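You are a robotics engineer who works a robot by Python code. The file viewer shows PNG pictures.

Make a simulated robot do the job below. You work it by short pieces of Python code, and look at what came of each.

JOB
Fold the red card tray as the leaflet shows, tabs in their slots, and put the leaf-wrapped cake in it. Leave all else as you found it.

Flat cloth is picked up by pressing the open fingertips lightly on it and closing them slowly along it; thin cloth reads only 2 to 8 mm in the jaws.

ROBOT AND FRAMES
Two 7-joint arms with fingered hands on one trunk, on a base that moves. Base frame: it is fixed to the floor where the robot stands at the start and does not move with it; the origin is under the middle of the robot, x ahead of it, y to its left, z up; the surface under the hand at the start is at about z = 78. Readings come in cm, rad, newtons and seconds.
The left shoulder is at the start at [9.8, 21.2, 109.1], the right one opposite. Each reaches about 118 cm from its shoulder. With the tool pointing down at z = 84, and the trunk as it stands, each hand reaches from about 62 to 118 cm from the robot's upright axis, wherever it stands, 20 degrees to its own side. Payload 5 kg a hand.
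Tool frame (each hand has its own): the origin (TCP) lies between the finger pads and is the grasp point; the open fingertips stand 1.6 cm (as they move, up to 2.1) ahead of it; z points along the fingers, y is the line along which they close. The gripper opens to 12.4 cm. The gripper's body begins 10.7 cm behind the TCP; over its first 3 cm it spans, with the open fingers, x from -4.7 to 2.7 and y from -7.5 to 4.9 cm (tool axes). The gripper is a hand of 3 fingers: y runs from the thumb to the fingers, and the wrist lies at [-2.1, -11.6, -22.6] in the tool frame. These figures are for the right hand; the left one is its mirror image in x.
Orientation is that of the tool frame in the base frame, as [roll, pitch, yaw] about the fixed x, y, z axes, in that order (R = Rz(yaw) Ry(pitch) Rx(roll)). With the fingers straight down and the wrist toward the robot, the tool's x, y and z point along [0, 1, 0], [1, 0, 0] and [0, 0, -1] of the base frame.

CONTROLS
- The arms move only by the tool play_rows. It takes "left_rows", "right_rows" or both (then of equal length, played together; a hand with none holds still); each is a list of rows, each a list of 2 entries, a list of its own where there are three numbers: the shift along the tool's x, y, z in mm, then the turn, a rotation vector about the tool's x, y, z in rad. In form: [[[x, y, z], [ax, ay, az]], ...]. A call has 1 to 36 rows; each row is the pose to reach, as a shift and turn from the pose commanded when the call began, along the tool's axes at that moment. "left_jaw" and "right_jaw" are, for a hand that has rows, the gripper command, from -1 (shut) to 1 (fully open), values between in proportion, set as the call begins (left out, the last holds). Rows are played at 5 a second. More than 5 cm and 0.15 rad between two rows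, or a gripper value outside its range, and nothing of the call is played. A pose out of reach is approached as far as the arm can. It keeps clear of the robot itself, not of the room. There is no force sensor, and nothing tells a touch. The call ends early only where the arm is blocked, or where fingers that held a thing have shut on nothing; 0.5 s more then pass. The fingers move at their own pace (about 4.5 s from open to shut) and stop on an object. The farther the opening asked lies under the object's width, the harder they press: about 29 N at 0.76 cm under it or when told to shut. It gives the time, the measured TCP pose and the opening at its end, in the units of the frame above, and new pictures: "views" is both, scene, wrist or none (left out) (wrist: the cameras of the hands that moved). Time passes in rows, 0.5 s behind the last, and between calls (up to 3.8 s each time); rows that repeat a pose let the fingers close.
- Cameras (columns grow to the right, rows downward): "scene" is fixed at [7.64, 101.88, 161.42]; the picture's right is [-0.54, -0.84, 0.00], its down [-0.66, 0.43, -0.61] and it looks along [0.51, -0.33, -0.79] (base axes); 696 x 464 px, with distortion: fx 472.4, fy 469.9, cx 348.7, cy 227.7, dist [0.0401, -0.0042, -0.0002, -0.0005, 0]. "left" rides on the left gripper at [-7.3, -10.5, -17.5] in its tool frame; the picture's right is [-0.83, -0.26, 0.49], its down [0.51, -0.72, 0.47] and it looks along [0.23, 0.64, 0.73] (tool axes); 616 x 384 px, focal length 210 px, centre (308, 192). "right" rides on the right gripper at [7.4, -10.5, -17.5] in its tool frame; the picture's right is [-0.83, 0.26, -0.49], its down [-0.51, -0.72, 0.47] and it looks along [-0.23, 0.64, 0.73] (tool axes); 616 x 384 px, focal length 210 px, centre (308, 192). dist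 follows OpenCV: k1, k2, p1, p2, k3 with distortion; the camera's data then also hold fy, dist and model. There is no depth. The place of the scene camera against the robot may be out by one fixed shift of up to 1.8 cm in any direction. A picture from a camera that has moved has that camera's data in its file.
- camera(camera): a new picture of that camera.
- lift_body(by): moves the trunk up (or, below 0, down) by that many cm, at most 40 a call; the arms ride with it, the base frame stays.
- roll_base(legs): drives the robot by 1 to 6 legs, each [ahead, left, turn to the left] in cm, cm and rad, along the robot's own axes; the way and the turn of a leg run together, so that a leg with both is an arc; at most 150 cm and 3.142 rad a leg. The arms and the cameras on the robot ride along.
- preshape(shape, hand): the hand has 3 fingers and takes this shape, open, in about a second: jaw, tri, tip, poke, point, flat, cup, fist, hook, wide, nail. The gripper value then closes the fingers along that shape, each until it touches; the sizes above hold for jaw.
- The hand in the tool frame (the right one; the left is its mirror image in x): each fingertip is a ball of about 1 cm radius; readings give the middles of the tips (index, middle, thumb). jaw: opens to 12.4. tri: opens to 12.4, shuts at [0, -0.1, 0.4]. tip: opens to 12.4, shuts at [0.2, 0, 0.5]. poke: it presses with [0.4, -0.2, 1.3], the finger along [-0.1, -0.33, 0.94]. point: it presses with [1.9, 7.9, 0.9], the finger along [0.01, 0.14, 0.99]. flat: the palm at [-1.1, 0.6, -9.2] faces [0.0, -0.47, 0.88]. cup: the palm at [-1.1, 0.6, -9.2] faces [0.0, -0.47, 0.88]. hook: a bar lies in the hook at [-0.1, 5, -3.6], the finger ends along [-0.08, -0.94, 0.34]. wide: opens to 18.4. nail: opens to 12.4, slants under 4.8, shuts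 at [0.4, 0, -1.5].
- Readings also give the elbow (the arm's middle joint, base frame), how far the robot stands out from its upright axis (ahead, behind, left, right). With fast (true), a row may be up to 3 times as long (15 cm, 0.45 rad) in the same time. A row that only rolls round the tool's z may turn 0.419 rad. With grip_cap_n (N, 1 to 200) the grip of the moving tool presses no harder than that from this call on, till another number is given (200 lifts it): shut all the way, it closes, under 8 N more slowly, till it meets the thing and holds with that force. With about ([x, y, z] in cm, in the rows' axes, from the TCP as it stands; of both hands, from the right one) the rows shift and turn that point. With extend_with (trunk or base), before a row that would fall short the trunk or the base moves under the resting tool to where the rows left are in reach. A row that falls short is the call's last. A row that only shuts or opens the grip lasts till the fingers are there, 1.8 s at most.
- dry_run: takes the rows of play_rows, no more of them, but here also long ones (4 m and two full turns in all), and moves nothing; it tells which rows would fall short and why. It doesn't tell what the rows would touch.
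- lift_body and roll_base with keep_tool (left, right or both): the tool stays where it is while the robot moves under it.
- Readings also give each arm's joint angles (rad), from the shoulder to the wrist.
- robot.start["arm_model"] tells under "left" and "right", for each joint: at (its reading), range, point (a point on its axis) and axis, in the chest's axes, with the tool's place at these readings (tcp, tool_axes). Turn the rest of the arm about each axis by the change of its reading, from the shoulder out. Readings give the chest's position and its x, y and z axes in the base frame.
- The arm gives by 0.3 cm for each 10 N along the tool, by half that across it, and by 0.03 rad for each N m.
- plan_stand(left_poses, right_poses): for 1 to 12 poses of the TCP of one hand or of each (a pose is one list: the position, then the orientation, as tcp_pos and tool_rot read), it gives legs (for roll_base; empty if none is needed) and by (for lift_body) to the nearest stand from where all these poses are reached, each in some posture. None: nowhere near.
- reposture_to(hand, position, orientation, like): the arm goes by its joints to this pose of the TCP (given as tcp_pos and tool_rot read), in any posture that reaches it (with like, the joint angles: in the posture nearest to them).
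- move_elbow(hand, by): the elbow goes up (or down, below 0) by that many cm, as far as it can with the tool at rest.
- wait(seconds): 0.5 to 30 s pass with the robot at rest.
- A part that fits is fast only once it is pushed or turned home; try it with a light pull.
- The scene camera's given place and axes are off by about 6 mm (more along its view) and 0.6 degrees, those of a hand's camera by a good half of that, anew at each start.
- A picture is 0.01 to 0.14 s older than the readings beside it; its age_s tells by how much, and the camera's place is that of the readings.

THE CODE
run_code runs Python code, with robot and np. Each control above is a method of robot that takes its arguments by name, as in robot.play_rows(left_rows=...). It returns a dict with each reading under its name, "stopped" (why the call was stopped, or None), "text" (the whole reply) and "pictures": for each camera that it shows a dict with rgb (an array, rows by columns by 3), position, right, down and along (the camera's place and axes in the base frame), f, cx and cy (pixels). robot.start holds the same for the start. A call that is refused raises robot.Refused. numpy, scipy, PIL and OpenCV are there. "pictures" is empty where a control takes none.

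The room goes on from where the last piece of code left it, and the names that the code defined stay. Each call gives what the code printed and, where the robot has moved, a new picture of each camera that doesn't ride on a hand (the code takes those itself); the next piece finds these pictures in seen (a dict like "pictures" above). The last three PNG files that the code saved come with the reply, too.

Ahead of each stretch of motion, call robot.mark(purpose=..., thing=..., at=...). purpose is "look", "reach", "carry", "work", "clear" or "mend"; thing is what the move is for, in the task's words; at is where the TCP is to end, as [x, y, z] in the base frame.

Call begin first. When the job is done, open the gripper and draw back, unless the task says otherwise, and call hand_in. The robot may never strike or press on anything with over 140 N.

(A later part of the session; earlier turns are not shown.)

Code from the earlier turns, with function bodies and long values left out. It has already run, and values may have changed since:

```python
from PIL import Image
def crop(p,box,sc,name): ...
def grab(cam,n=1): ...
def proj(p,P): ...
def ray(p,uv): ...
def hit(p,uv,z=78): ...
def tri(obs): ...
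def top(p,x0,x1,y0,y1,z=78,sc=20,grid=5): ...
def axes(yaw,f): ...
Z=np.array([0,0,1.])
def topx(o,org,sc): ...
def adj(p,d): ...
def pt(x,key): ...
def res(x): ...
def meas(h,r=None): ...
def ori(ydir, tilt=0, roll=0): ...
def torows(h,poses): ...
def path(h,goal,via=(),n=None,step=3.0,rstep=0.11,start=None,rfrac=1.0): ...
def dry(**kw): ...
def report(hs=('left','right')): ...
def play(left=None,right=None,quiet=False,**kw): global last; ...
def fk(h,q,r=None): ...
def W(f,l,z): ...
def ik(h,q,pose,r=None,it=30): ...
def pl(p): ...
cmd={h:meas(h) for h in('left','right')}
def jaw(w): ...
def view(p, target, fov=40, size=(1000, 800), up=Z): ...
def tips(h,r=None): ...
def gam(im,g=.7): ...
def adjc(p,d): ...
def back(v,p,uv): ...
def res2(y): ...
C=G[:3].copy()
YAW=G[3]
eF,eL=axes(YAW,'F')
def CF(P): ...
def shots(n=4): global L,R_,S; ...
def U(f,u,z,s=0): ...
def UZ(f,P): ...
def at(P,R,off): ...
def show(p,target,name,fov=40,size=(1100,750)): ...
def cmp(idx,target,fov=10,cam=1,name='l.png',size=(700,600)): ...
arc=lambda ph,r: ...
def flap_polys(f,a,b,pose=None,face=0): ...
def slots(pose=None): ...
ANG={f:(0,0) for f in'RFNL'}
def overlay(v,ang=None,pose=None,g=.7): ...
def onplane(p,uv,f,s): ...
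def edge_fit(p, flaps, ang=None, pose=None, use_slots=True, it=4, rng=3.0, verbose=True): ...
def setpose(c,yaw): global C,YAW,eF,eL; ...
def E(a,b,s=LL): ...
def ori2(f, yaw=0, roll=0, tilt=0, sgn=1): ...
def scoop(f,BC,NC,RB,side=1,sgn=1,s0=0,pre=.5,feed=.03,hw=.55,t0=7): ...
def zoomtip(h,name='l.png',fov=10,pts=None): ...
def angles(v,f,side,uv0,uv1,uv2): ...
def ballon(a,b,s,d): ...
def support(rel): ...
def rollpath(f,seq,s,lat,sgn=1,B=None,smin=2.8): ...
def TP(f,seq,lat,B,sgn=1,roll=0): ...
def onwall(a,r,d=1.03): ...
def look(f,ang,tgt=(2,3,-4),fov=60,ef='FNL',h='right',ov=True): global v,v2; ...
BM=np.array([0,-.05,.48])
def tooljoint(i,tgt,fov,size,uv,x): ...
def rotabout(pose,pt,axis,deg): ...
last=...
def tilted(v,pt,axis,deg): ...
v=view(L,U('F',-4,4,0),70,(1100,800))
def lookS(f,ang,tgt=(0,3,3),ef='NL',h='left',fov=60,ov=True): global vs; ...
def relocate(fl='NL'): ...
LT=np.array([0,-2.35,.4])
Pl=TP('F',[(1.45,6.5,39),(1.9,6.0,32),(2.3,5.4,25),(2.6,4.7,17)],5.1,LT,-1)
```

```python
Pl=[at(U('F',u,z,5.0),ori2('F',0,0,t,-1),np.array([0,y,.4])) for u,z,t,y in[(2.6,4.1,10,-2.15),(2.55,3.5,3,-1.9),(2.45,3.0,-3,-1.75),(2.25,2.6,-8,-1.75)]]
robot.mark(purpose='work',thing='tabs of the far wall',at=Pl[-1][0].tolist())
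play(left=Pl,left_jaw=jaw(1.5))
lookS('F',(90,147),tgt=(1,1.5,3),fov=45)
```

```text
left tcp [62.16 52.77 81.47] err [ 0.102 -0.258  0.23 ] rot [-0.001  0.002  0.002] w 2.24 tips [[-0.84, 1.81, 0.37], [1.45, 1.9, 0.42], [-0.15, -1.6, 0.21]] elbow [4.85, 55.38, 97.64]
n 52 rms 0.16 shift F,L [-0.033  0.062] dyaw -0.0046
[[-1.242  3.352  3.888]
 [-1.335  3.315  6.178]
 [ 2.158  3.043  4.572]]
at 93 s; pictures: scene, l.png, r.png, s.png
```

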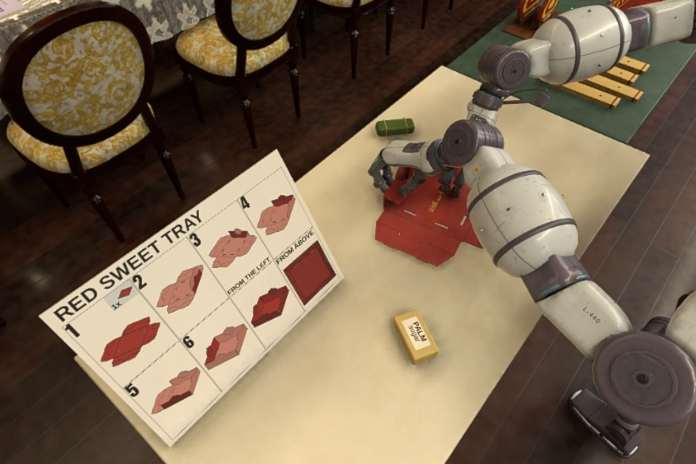

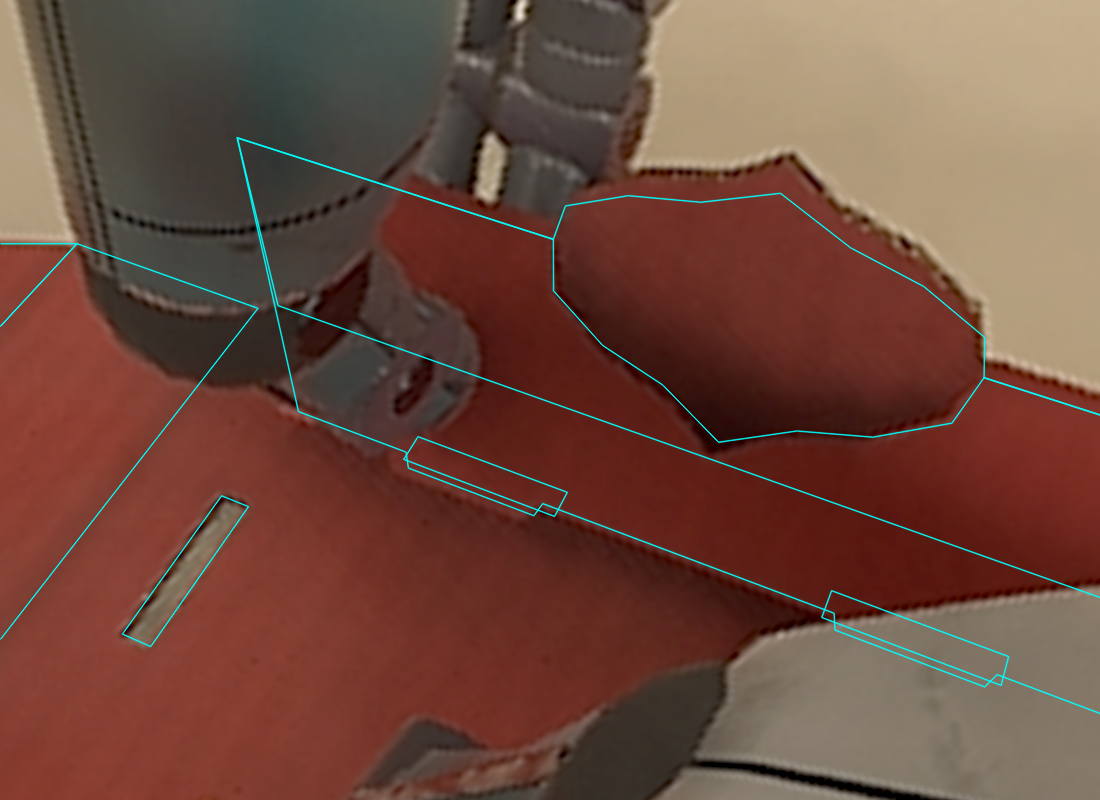

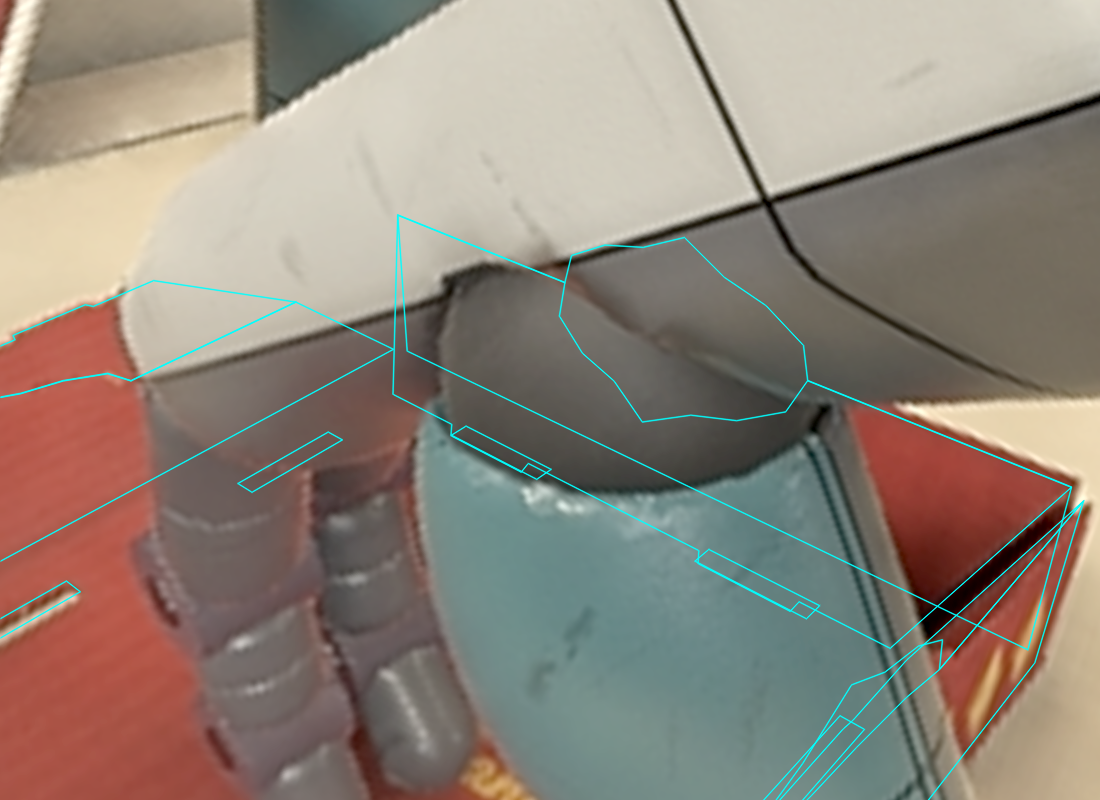

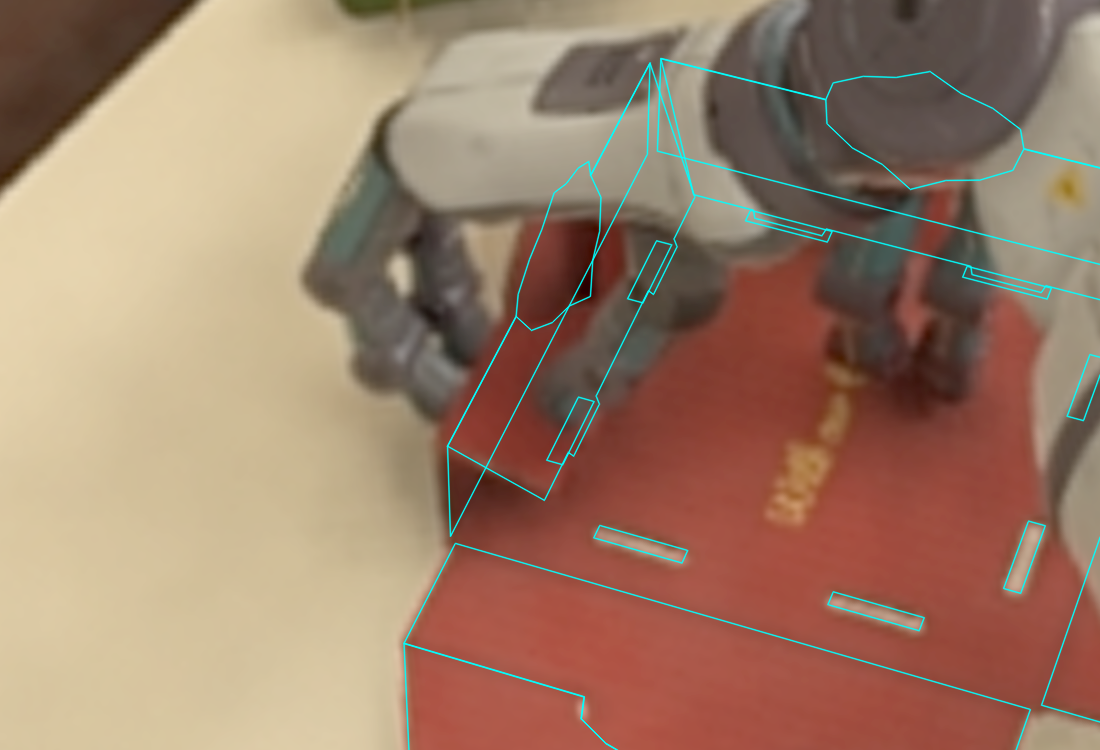

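```python
LM=np.array([0,0,.42]);p,R=cmd['left'];print(UZ('F',p+R@LM))
Pl=TP('F',[(.58,2.6,-8),(.62,2.35,-8),(.62,2.15,-8)],5.1,LM,-1)
robot.mark(purpose='work',thing='tabs of the far wall',at=Pl[-1][0].tolist())
play(left=Pl,left_jaw=jaw(1.0))
lookS('F',(89,154),tgt=(1,1.5,3),fov=45)
Image.fromarray(gam(v['rgb'],.5)).save('r.png')
```

```text
[0.514 2.824 5.   ]
left tcp [62.   52.99 80.77] err [ 0.082 -0.077  0.204] rot [ 0.    -0.001  0.003] w 1.87 tips [[-0.89, 1.66, 0.46], [1.48, 1.84, 0.39], [-0.06, -1.5, 0.24]] elbow [4.75, 55.14, 97.31]
n 52 rms 0.16 shift F,L [-0.04   0.062] dyaw -0.0045
[[-1.069  2.547  4.108]
 [-1.231  2.642  6.479]
 [ 2.093  2.322  4.93 ]]
at 95 s; pictures: scene, l.png, s.png, r.png
```

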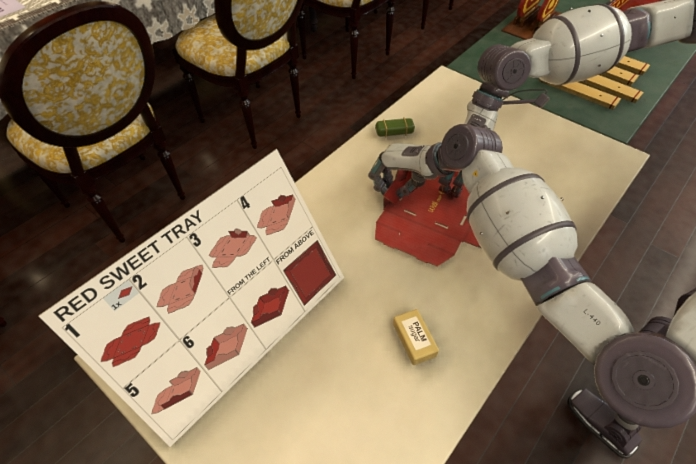

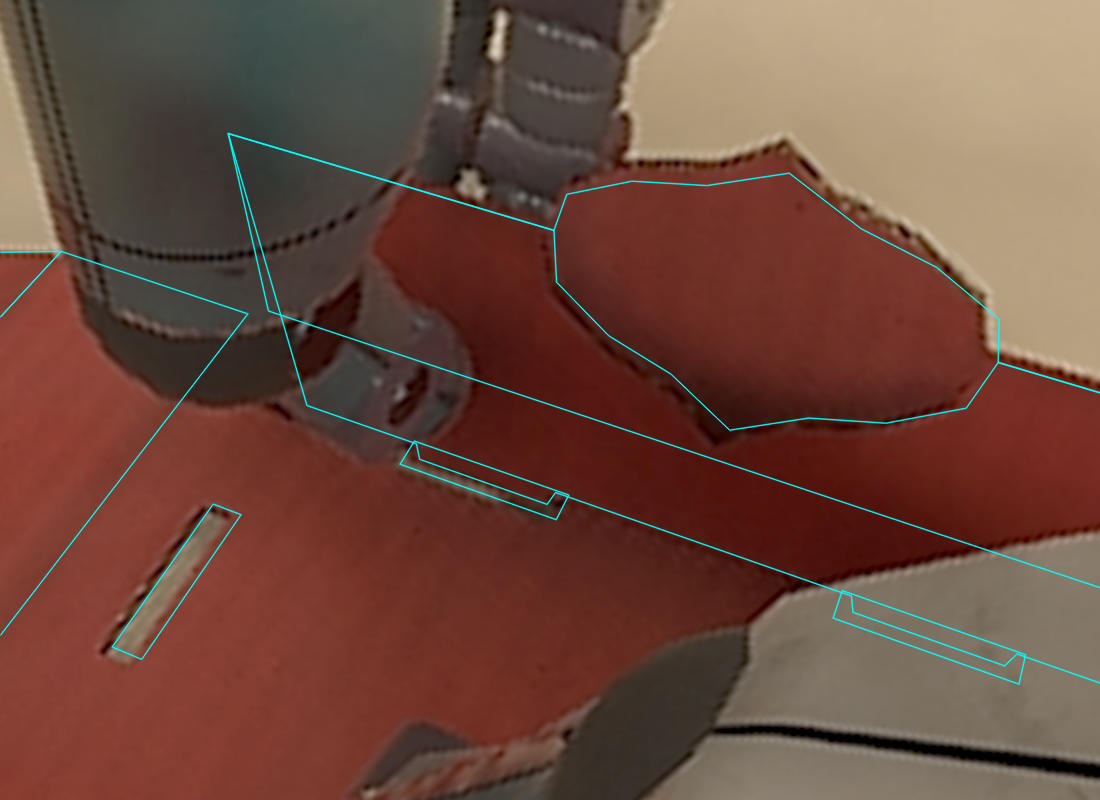

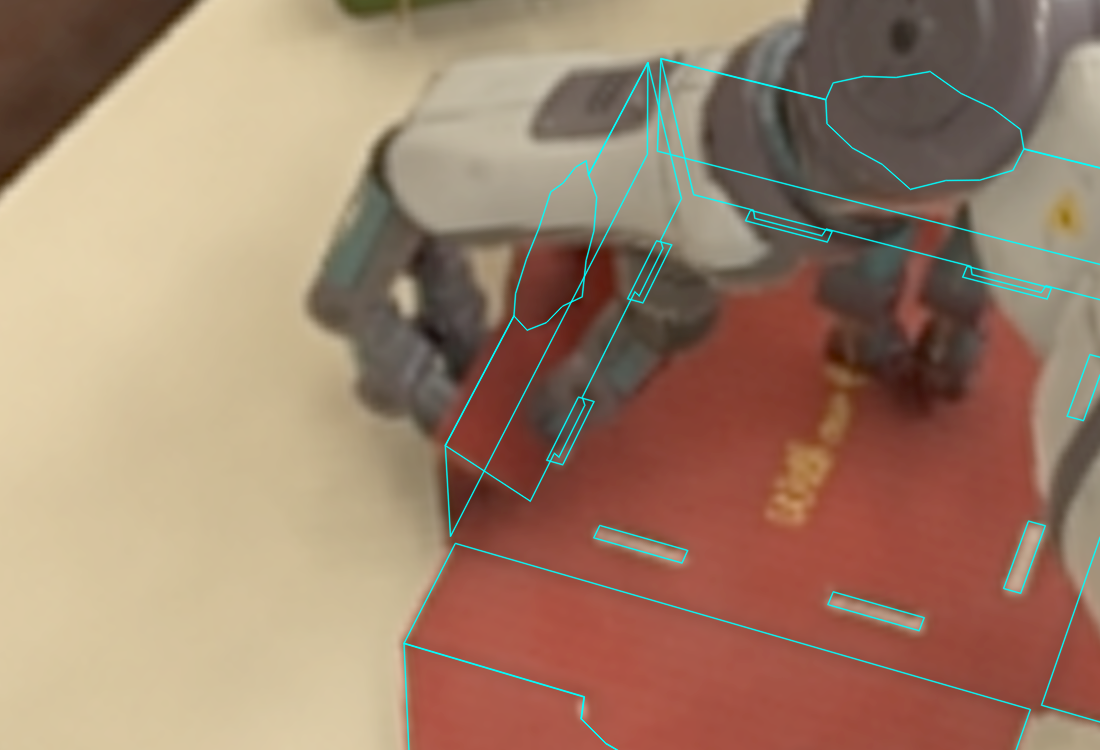

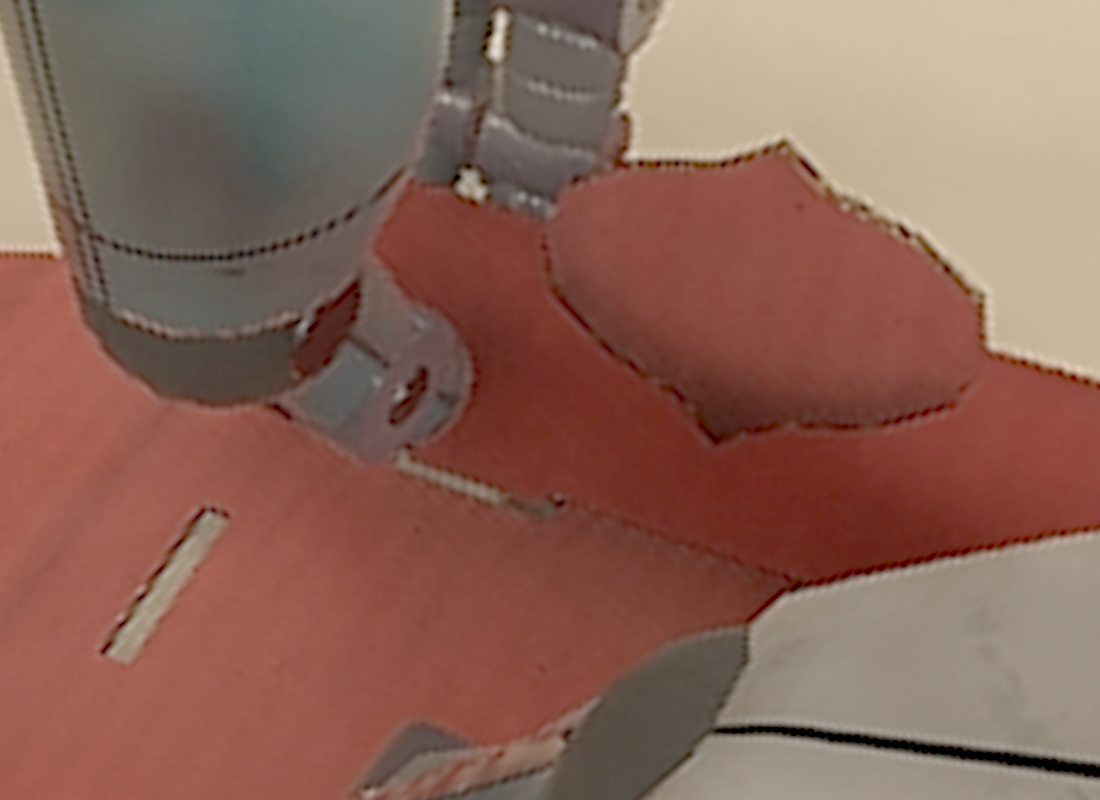

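```python
Pl=TP('F',[(.72,1.95,-8),(.8,1.75,-8)],5.1,LM,-1)
play(left=Pl,left_jaw=jaw(.6))
lookS('F',(89,154),tgt=(1,1.5,3),fov=45)
Image.fromarray(gam(v['rgb'],.5)).save('r.png')
```

```text
left tcp [61.98 53.   80.72] err [0.221 0.017 0.554] rot [-0.001 -0.004  0.003] w 1.35 tips [[-0.88, 1.52, 0.5], [1.51, 1.58, 0.42], [-0.06, -1.25, 0.18]] elbow [4.62, 55.02, 97.23]
n 52 rms 0.14 shift F,L [-0.04   0.066] dyaw -0.004
[[-0.923  2.444  4.135]
 [-0.965  2.524  6.526]
 [ 1.866  2.364  4.948]]
at 95 s; pictures: scene, l.png, s.png, r.png
```

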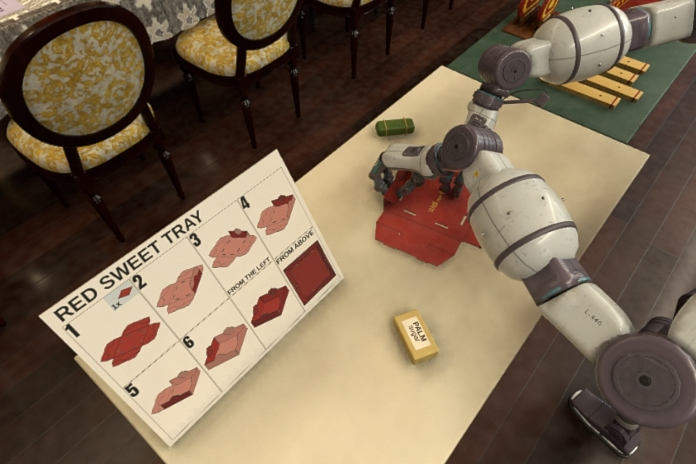

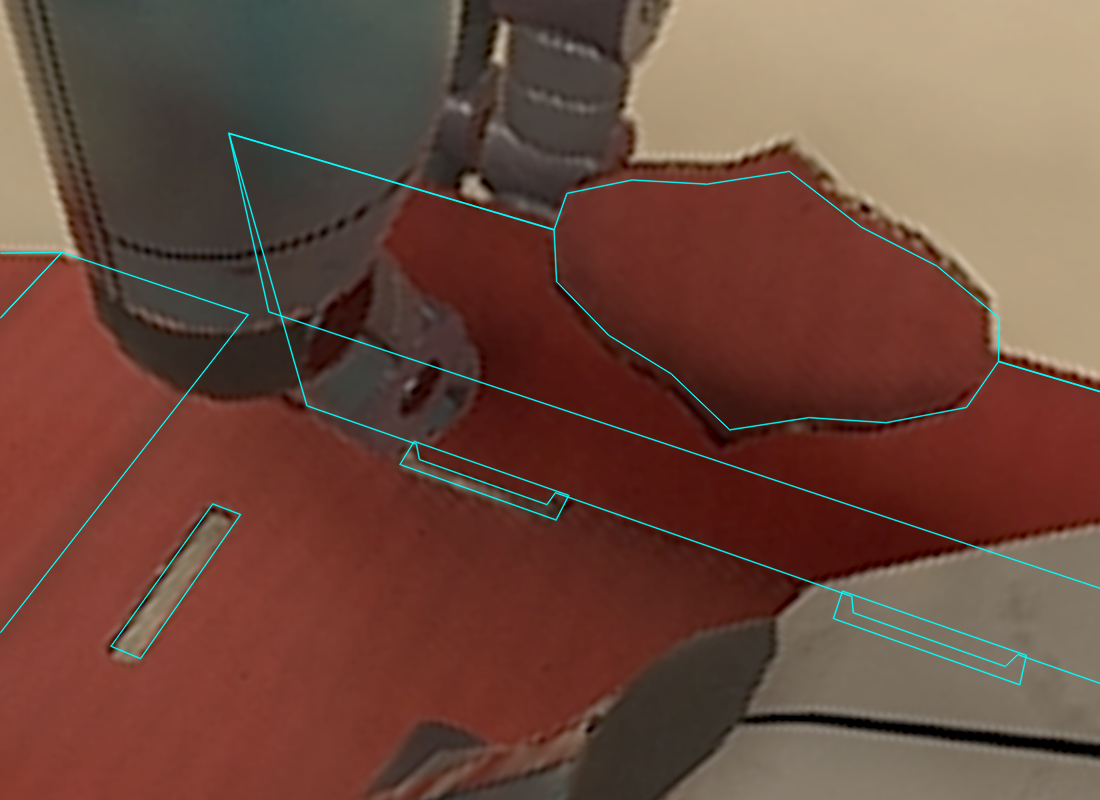

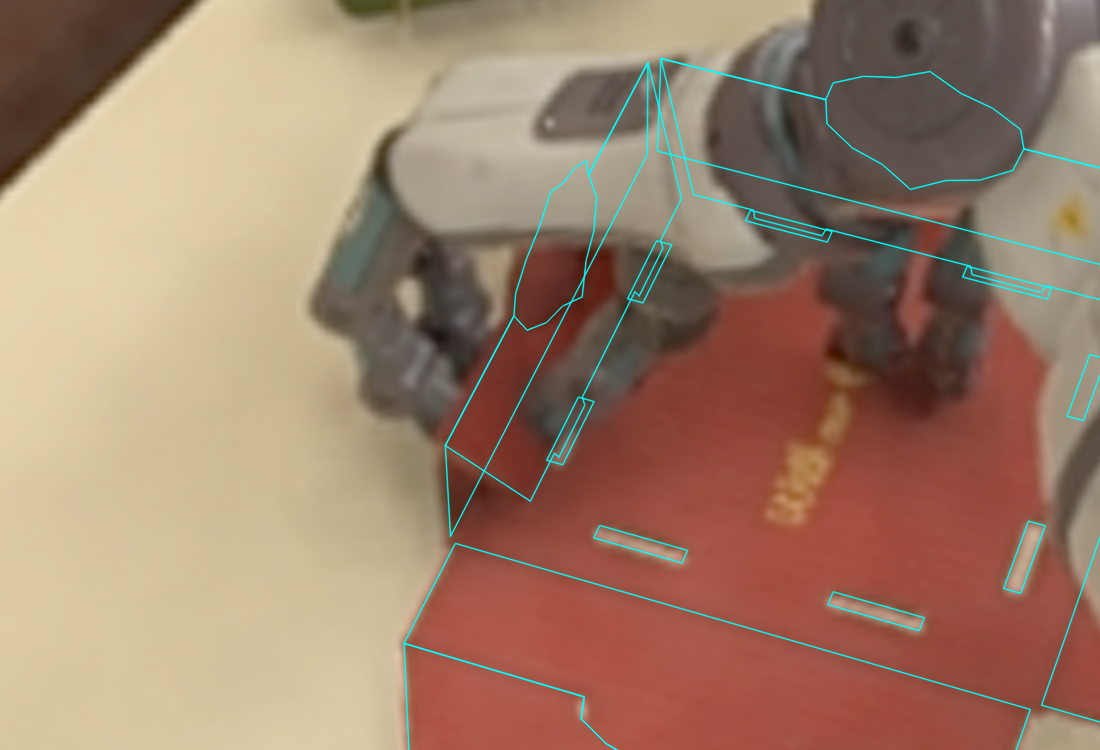

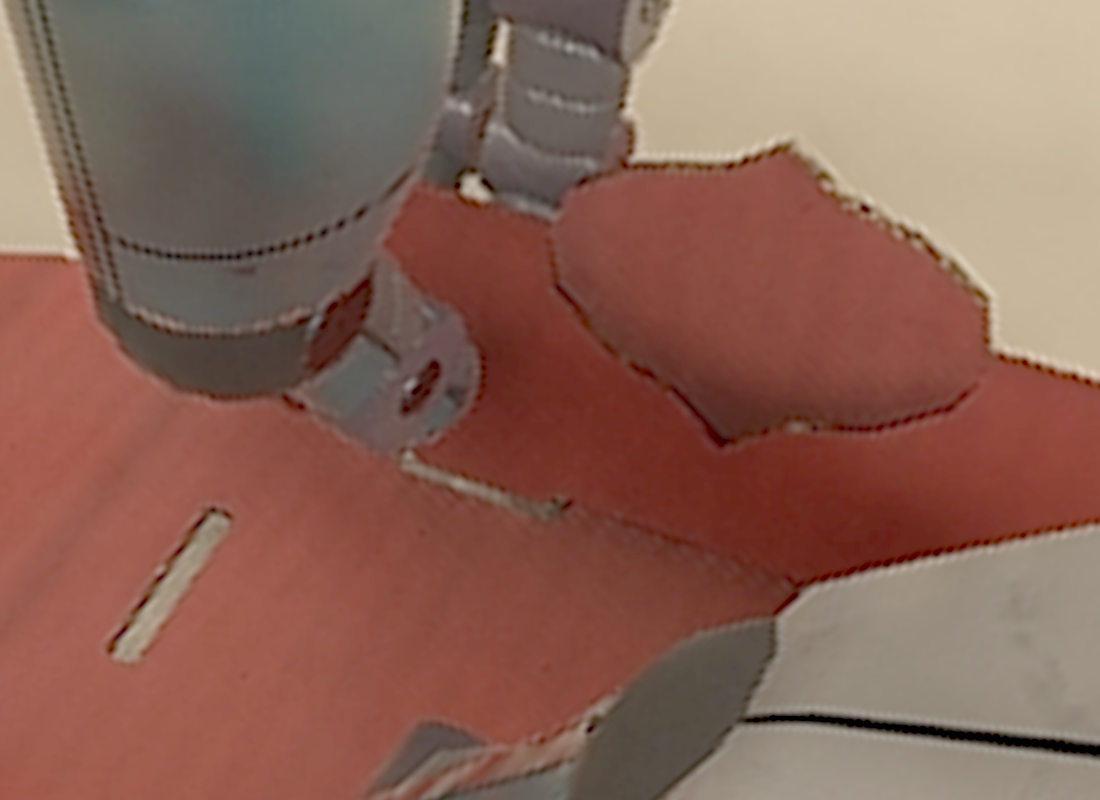

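```python
Pl=TP('F',[(.6,2.3,-8),(.55,2.6,-8),(.5,3.2,-7),(.5,4,-6)],5.1,LM,-1)
robot.mark(purpose='clear',thing='far wall of the red card tray',at=Pl[-1][0].tolist())
play(left=Pl,left_jaw=jaw(4),right=[(cmd['right'][0]+.5*Z,cmd['right'][1])])
lookS('F',(89,154),tgt=(1,1.5,0),fov=60,ov=False)
print(C,YAW,last['text'])
```

```text
left tcp [62.15 53.06 82.43] err [ 0.113 -0.07   0.012] rot [-0.002 -0.001  0.004] w 3.83 tips [[-0.76, 2.95, 0.49], [1.5, 3.05, 0.45], [0.09, -2.81, 0.31]] elbow [5.57, 55.93, 97.81]
right tcp [56.79 36.89 80.21] err [0.056 0.272 0.63 ] rot [ 0.016 -0.001  0.002] w 7.38 tips [[0.82, 4.68, 0.59], [-1.62, 4.77, 0.54], [-0.02, -4.81, 0.31]] elbow [46.94, -13.53, 109.5]
n 53 rms 0.2 shift F,L [ 0.116 -0.103] dyaw -0.0111
[[-2.511  4.252  4.236]
 [-2.599  4.298  6.497]
 [ 3.239  3.828  5.065]]
[56.506 44.454  0.   ] 0.48460255792910334 t: 96.8
left_tcp_pos: [62.15, 53.06, 82.43]
left_tool_rot: [3.037, 0.002, 2.059]
left_gripper_width: 3.83
left_shape: jaw
left_fingertips: [[-0.76, 2.95, 0.49], [1.5, 3.05, 0.45], [0.09, -2.81, 0.31]]
left_joint angles: [0.253, 0.805, 0.04, 1.92, 0.323, -1.183, 0.766]
left_elbow: [5.57, 55.93, 97.81]
right_tcp_pos: [56.79, 36.89, 80.21]
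right_tool_rot: [-3.087, 0.006, -2.823]
right_gripper_width: 7.38
right_shape: jaw
right_fingertips: [[0.82, 4.68, 0.59], [-1.62, 4.77, 0.54], [-0.02, -4.81, 0.31]]
right_joint angles: [1.428, -0.086, -1.531, 1.192, 1.47, -0.995, -0.728]
right_elbow: [46.94, -13.53, 109.5]
left joints allow a turn about the tool's z of: [3.84, -1.396]
right joints allow a turn about the tool's z of: [1.92, -0.873]
trunk travel left (down, up): [-50.0, 6.4]
robot x, y, heading: [0.09, 0.36, 0.006]
stands out: [69.2, 26.0, 64.7, 28.3]
chest position: [2.97, -0.04, 131.98]
chest axes: [[0.9424, 0.0001, -0.3344], [0.0, 1.0, 0.0003], [0.3344, -0.0003, 0.9424]]
at 97 s; pictures: scene, l.png, r.png, s.png
```

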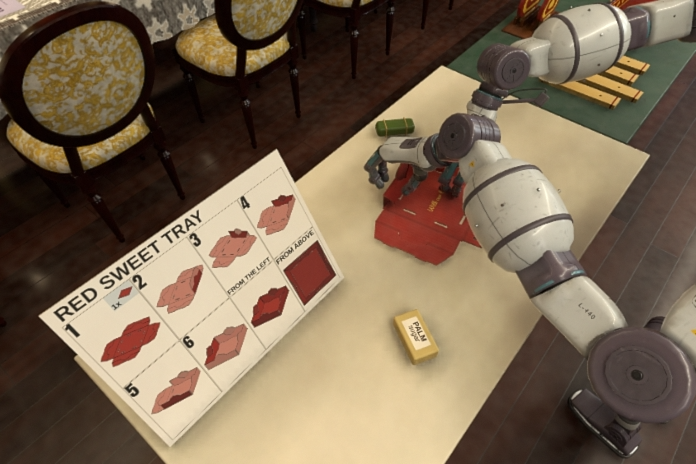

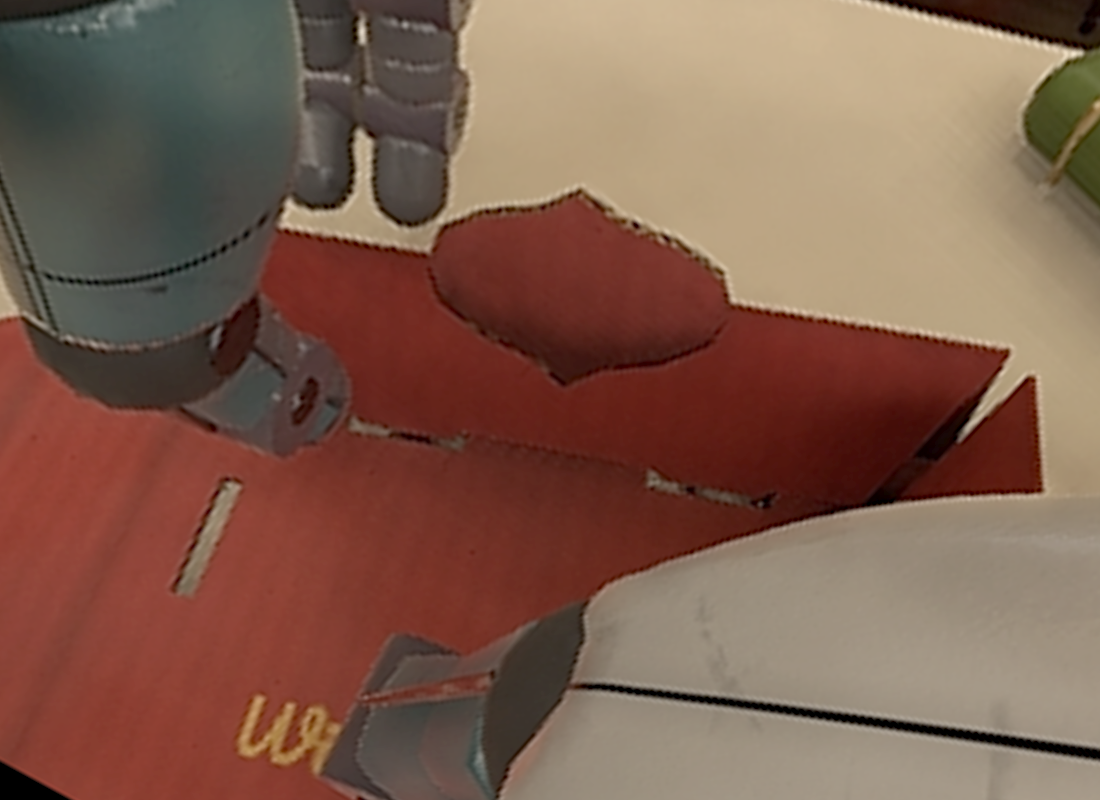

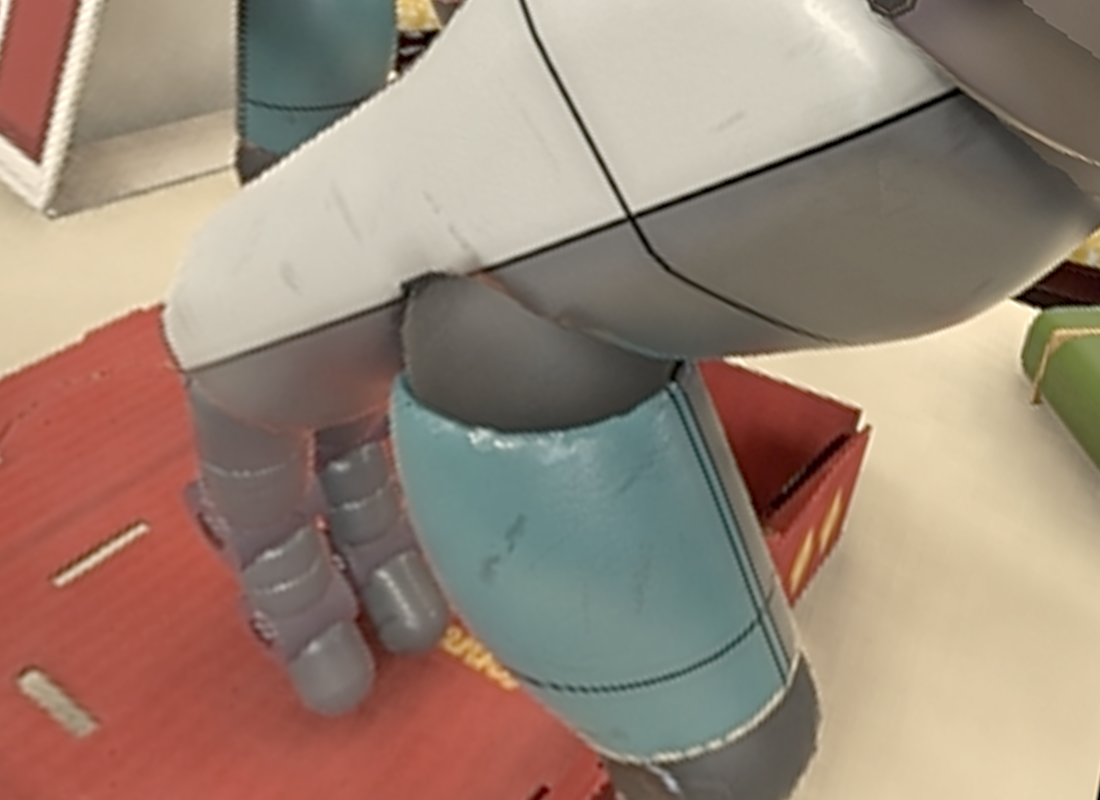

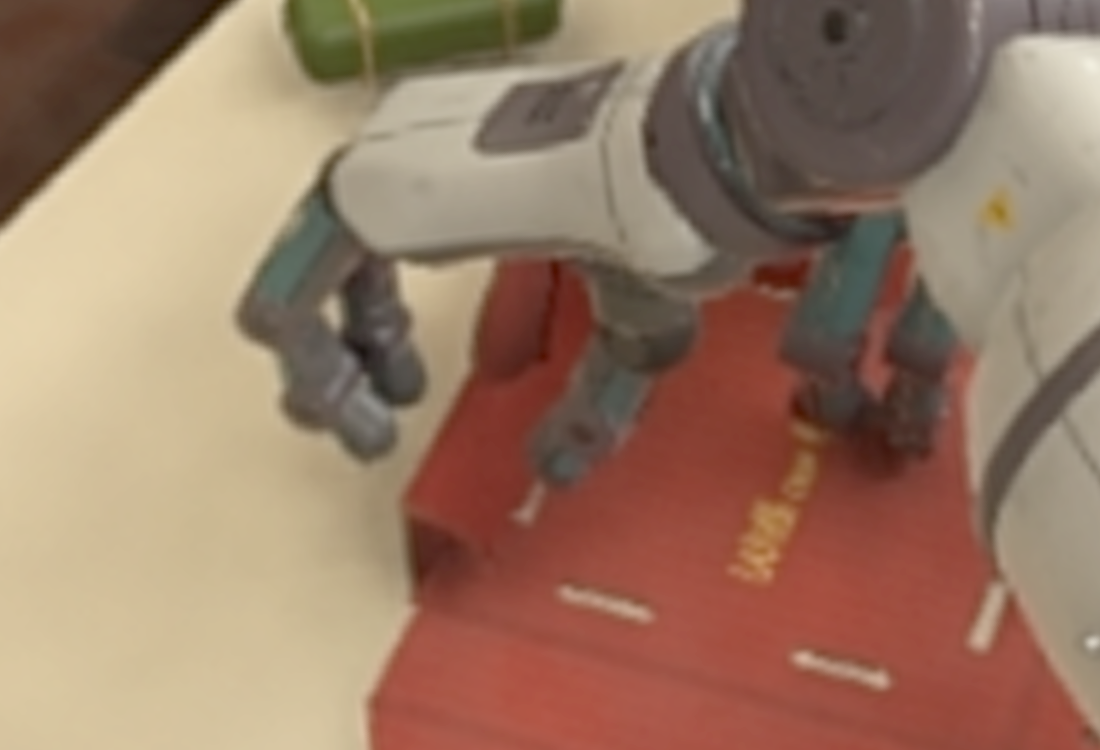

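```python
ANG['F']=(89,154);relocate()
Cnow,Ynow=C.copy(),YAW
LTh=np.array([0,-4.13,.4]);RF6=np.array([0,4.0,.55])
def keyposes():
    KL=[at(U('N',-10.5,1.5,0),ori2('N',0,0,42),LTh),at(U('N',-.3,4.5,0),ori2('N',0,0,35),LTh),at(U('N',-9,4.5,5),ori2('N',0,0,42),LM),at(U('N',.5,2.3,5),ori2('N',0,0,-10),LM),
        at(U('L',-10.5,1.5,0),ori2('L',0,0,40),LTh),at(U('L',-.3,4.5,0),ori2('L',0,0,35),LTh),at(U('L',-9,4.5,5),ori2('L',0,0,40),LM),at(U('L',.5,2.3,5),ori2('L',0,0,-10),LM)]
    pn=at(U('R',.35,2.4,-5.3),ori2('R',0,0,10),BM)
    KR=[rotabout(pn,W(0,18.35,78),-eF,15.5),at(U('R',5.5,.5,2.5),ori2('R',0,0,-4),RF6),rotabout(pn,W(0,-9.5,78),eF,12)]
    return KL,KR
for c,y in[((60,37),.8),((60,35),.95),((58,33),.8)]:
    setpose(np.array(c,float),y);KL,KR=keyposes();print('---',c,y)
    for h,K in(('left',KL),('right',KR)):
        q=last[h+'_joint angles'];s=cmd[h];rows=[]
        for g in K:
            pp=path(h,g,start=s,n=4);rows+=pp
            for p in pp:q,e=ik(h,q,p)
            s=g;J=fk(h,q)[2];print(h,q,round(e,1),'elbow',J[3].round(),'wrist',J[5].round())
        print(robot.dry_run(**{h+'_rows':torows(h,rows)})['text'].split('\n')[0])
setpose(Cnow,Ynow)
```

```text
n 53 rms 0.2 shift F,L [ 0.116 -0.103] dyaw -0.0111
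--- (60, 37) 0.8
left [-0.012  0.236 -0.457  2.193 -1.281 -1.367  1.319] 0.0 elbow [-8. 31. 86.] wrist [30.  9. 92.]
left [ 0.131  0.287 -0.267  2.207 -0.915 -1.354  1.122] 0.0 elbow [-1. 34. 85.] wrist [38. 18. 97.]
left [ 0.064  0.157 -0.515  2.13  -1.328 -1.393  1.284] 0.0 elbow [-5. 27. 85.] wrist [32.  5. 92.]
left [ 0.408  0.04   0.021  2.08  -0.295 -1.794  0.665] 0.0 elbow [12. 23. 84.] wrist [ 51.  23. 105.]
left [-0.219  0.801  0.396  1.704  2.31  -0.926 -1.621] 0.0 elbow [ -9.  56. 102.] wrist [32. 67. 92.]
left [-0.075  0.952  0.171  1.819  2.177 -0.672 -1.385] 0.0 elbow [ -3.  60. 105.] wrist [41. 59. 97.]
left [-0.35   0.752  0.463  1.817  2.307 -0.904 -1.634] 0.0 elbow [-14.  55. 103.] wrist [28. 64. 93.]
left [-0.666  2.479 -0.157  2.018  1.821  0.282 -0.112] 0.0 elbow [ 38.  51. 148.] wrist [ 46.  46. 105.]
left hand would fall short: row 15, 16, 17 (row 15: the arm would meet the other arm; short by 1.7 cm and 0.14 rad; another posture of the arm reaches the last pose; with extend_with the robot looks for a place from which the rows are in reach)
right [ 1.549 -0.029 -1.46   1.155  1.714 -1.346 -1.27 ] 0.0 elbow [ 50. -16. 115.] wrist [ 70.  23. 112.]
right [ 1.496 -0.343 -1.446  0.474  1.744 -1.359 -1.662] 0.0 elbow [ 45.  -2. 114.] wrist [ 76.  28. 103.]
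right [ 1.366 -0.089 -1.254  0.719  1.982 -1.494 -1.741] 0.0 elbow [ 46. -14. 108.] wrist [79. 15. 97.]
every row is in reach
--- (60, 35) 0.95
left [ 0.144  0.181 -0.575  2.082 -1.338 -1.606  1.326] 0.0 elbow [-1. 28. 84.] wrist [34.  3. 92.]
left [ 0.235  0.242 -0.371  2.134 -1.027 -1.552  1.177] 0.0 elbow [ 3. 31. 84.] wrist [41. 13. 97.]
left [ 0.226  0.106 -0.611  1.996 -1.365 -1.625  1.306] 0.0 elbow [ 2. 24. 84.] wrist [38. -1. 92.]
left [ 0.451 -0.009 -0.02   2.03  -0.405 -1.837  0.801] 0.0 elbow [14. 21. 84.] wrist [ 53.  20. 105.]
left [-0.684  1.835 -0.225  1.883  1.272  1.004 -0.068] 0.0 elbow [ 17.  68. 134.] wrist [28. 60. 92.]
left [-0.723  1.936 -0.008  1.955  1.477  0.772 -0.132] 0.0 elbow [ 21.  66. 136.] wrist [38. 54. 97.]
left [-0.582  1.806 -0.364  1.989  1.285  1.002 -0.18 ] 0.0 elbow [ 15.  68. 135.] wrist [24. 57. 93.]
left [-0.677  2.466 -0.086  2.091  2.424  0.295 -0.567] 0.0 elbow [ 38.  51. 148.] wrist [ 45.  42. 105.]
left hand would fall short: row 15, 16, 17, 18 (row 15: the arm would meet the other arm; short by 2.4 cm and 0.209 rad; another posture of the arm reaches the last pose; with extend_with the robot looks for a place from which the rows are in reach)
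right [ 1.563 -0.043 -1.462  1.09   1.751 -1.434 -1.45 ] 0.0 elbow [ 50. -16. 115.] wrist [ 72.  23. 112.]
right [ 1.52  -0.401 -1.465  0.245  1.776 -1.461 -1.906] 4.8 elbow [ 44.   1. 115.] wrist [ 79.  24. 102.]
right [ 1.441 -0.237 -1.284  0.383  1.991 -1.687 -1.978] 0.0 elbow [ 46.  -7. 111.] wrist [82. 16. 97.]
every row is in reach
--- (58, 33) 0.8
left [-0.02   0.203 -0.542  2.189 -1.361 -1.418  1.328] 0.0 elbow [-9. 29. 86.] wrist [28.  5. 92.]
left [ 0.111  0.245 -0.342  2.23  -1.002 -1.393  1.128] 0.0 elbow [-2. 32. 85.] wrist [36. 14. 97.]
left [ 0.053  0.12  -0.593  2.119 -1.403 -1.44   1.295] 0.0 elbow [-6. 25. 85.] wrist [30.  1. 92.]
left [ 0.369 -0.032 -0.024  2.125 -0.379 -1.8    0.666] 0.0 elbow [10. 20. 84.] wrist [ 49.  19. 105.]
left [-0.241  0.694  0.439  1.811  2.176 -0.931 -1.539] 0.0 elbow [-12.  53. 100.] wrist [30. 63. 92.]
left [-0.104  0.853  0.213  1.92   1.995 -0.68  -1.261] 0.0 elbow [ -5.  58. 102.] wrist [39. 55. 97.]
left [-0.361  0.643  0.488  1.916  2.177 -0.912 -1.559] 0.0 elbow [-17.  51. 101.] wrist [26. 60. 93.]
left [-0.737  1.993  0.27   2.104  0.973 -0.298  0.444] 0.0 elbow [ 25.  64. 138.] wrist [ 44.  42. 105.]
left hand would fall short: row 15, 16, 17 (row 15: the arm would meet the other arm; short by 0.7 cm and 0.07 rad; another posture of the arm reaches the last pose; with extend_with the robot looks for a place from which the rows are in reach)
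right [ 1.54   0.076 -1.47   1.314  1.707 -1.33  -1.217] 0.0 elbow [ 50. -21. 114.] wrist [ 68.  19. 112.]
right [ 1.475 -0.156 -1.471  0.808  1.726 -1.325 -1.517] 0.0 elbow [ 47. -10. 112.] wrist [ 74.  24. 103.]
right [ 1.336  0.046 -1.277  0.932  1.999 -1.455 -1.675] 0.0 elbow [ 46. -20. 106.] wrist [77. 11. 97.]
every row is in reach
at 97 s; pictures: scene
```

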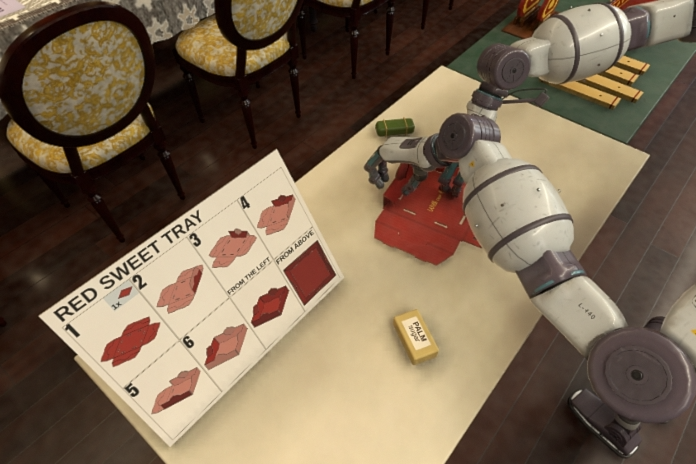

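```python
gN=at(U('N',-10.6,1.8,0),ori2('N',0,0,41),LTh)
Pl=path('left',gN,via=[cmd['left'][0]+9*Z,W(-8,9,90),W(-17,3,90)],n=18)
pinch=at(U('R',.35,2.4,-5.3),ori2('R',0,0,10),BM)
Pr=path('right',pinch,via=[cmd['right'][0]+1.8*Z],n=5)
test=[at(U('N',-5.7,1.45,0),ori2('N',0,0,41),LTh),at(U('N',-.3,4.5,0),ori2('N',0,0,37),LTh)]
r=dry(left=Pl+test,right=Pr+Pr[-1:]*15)
if 'every row' in r['text']:
    robot.mark(purpose='reach',thing='near flap of the red card tray',at=gN[0].tolist())
    play(left=Pl,right=Pr,left_jaw=jaw(6),right_jaw=-1,grip_cap_n=14)
    lookS('N',(0,0),tgt=(-4,1,0),fov=70,ef='NL');print(UZ('R',tips('right')))
```

```text
every row is in reach
left fingertips at the last pose, as now bent (base frame): [[53.5, 41.7, 86.6], [52.5, 43.7, 86.8], [48.9, 40.2, 83.3]]
right fingertips at the last pose, as now bent (base frame): [[53.4, 37.6, 81.2], [55.5, 38.7, 81.2], [58.4, 29.6, 79.7]]
left tcp [41.55 36.47 82.85] err [ 0.179 -0.006  0.039] rot [-0.004  0.    -0.001] w 5.97 tips [[-0.74, 3.96, 0.41], [1.51, 3.91, 0.53], [-0.02, -4.13, 0.25]] elbow [-24.41, 31.76, 94.84]
right tcp [56.26 33.69 81.  ] err [ 0.094 -0.083  0.119] rot [ 0.     0.002 -0.002] w 0.42 tips [[0.88, 1.02, 0.5], [-1.47, 1.1, 0.45], [0.07, -1.58, 0.44]] elbow [45.24, -18.6, 105.66]
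n 88 rms 0.25 shift F,L [ 0.076 -0.175] dyaw -0.0078
[[ -4.328   7.134   0.824]
 [ -4.284   7.004  -1.425]
 [-10.548   1.958   0.112]]
[[ 1.293  2.688 -6.133]
 [ 1.358  2.746 -3.783]
 [-1.279  2.291 -5.329]]
at 101 s; pictures: scene, l.png, r.png, s.png
```

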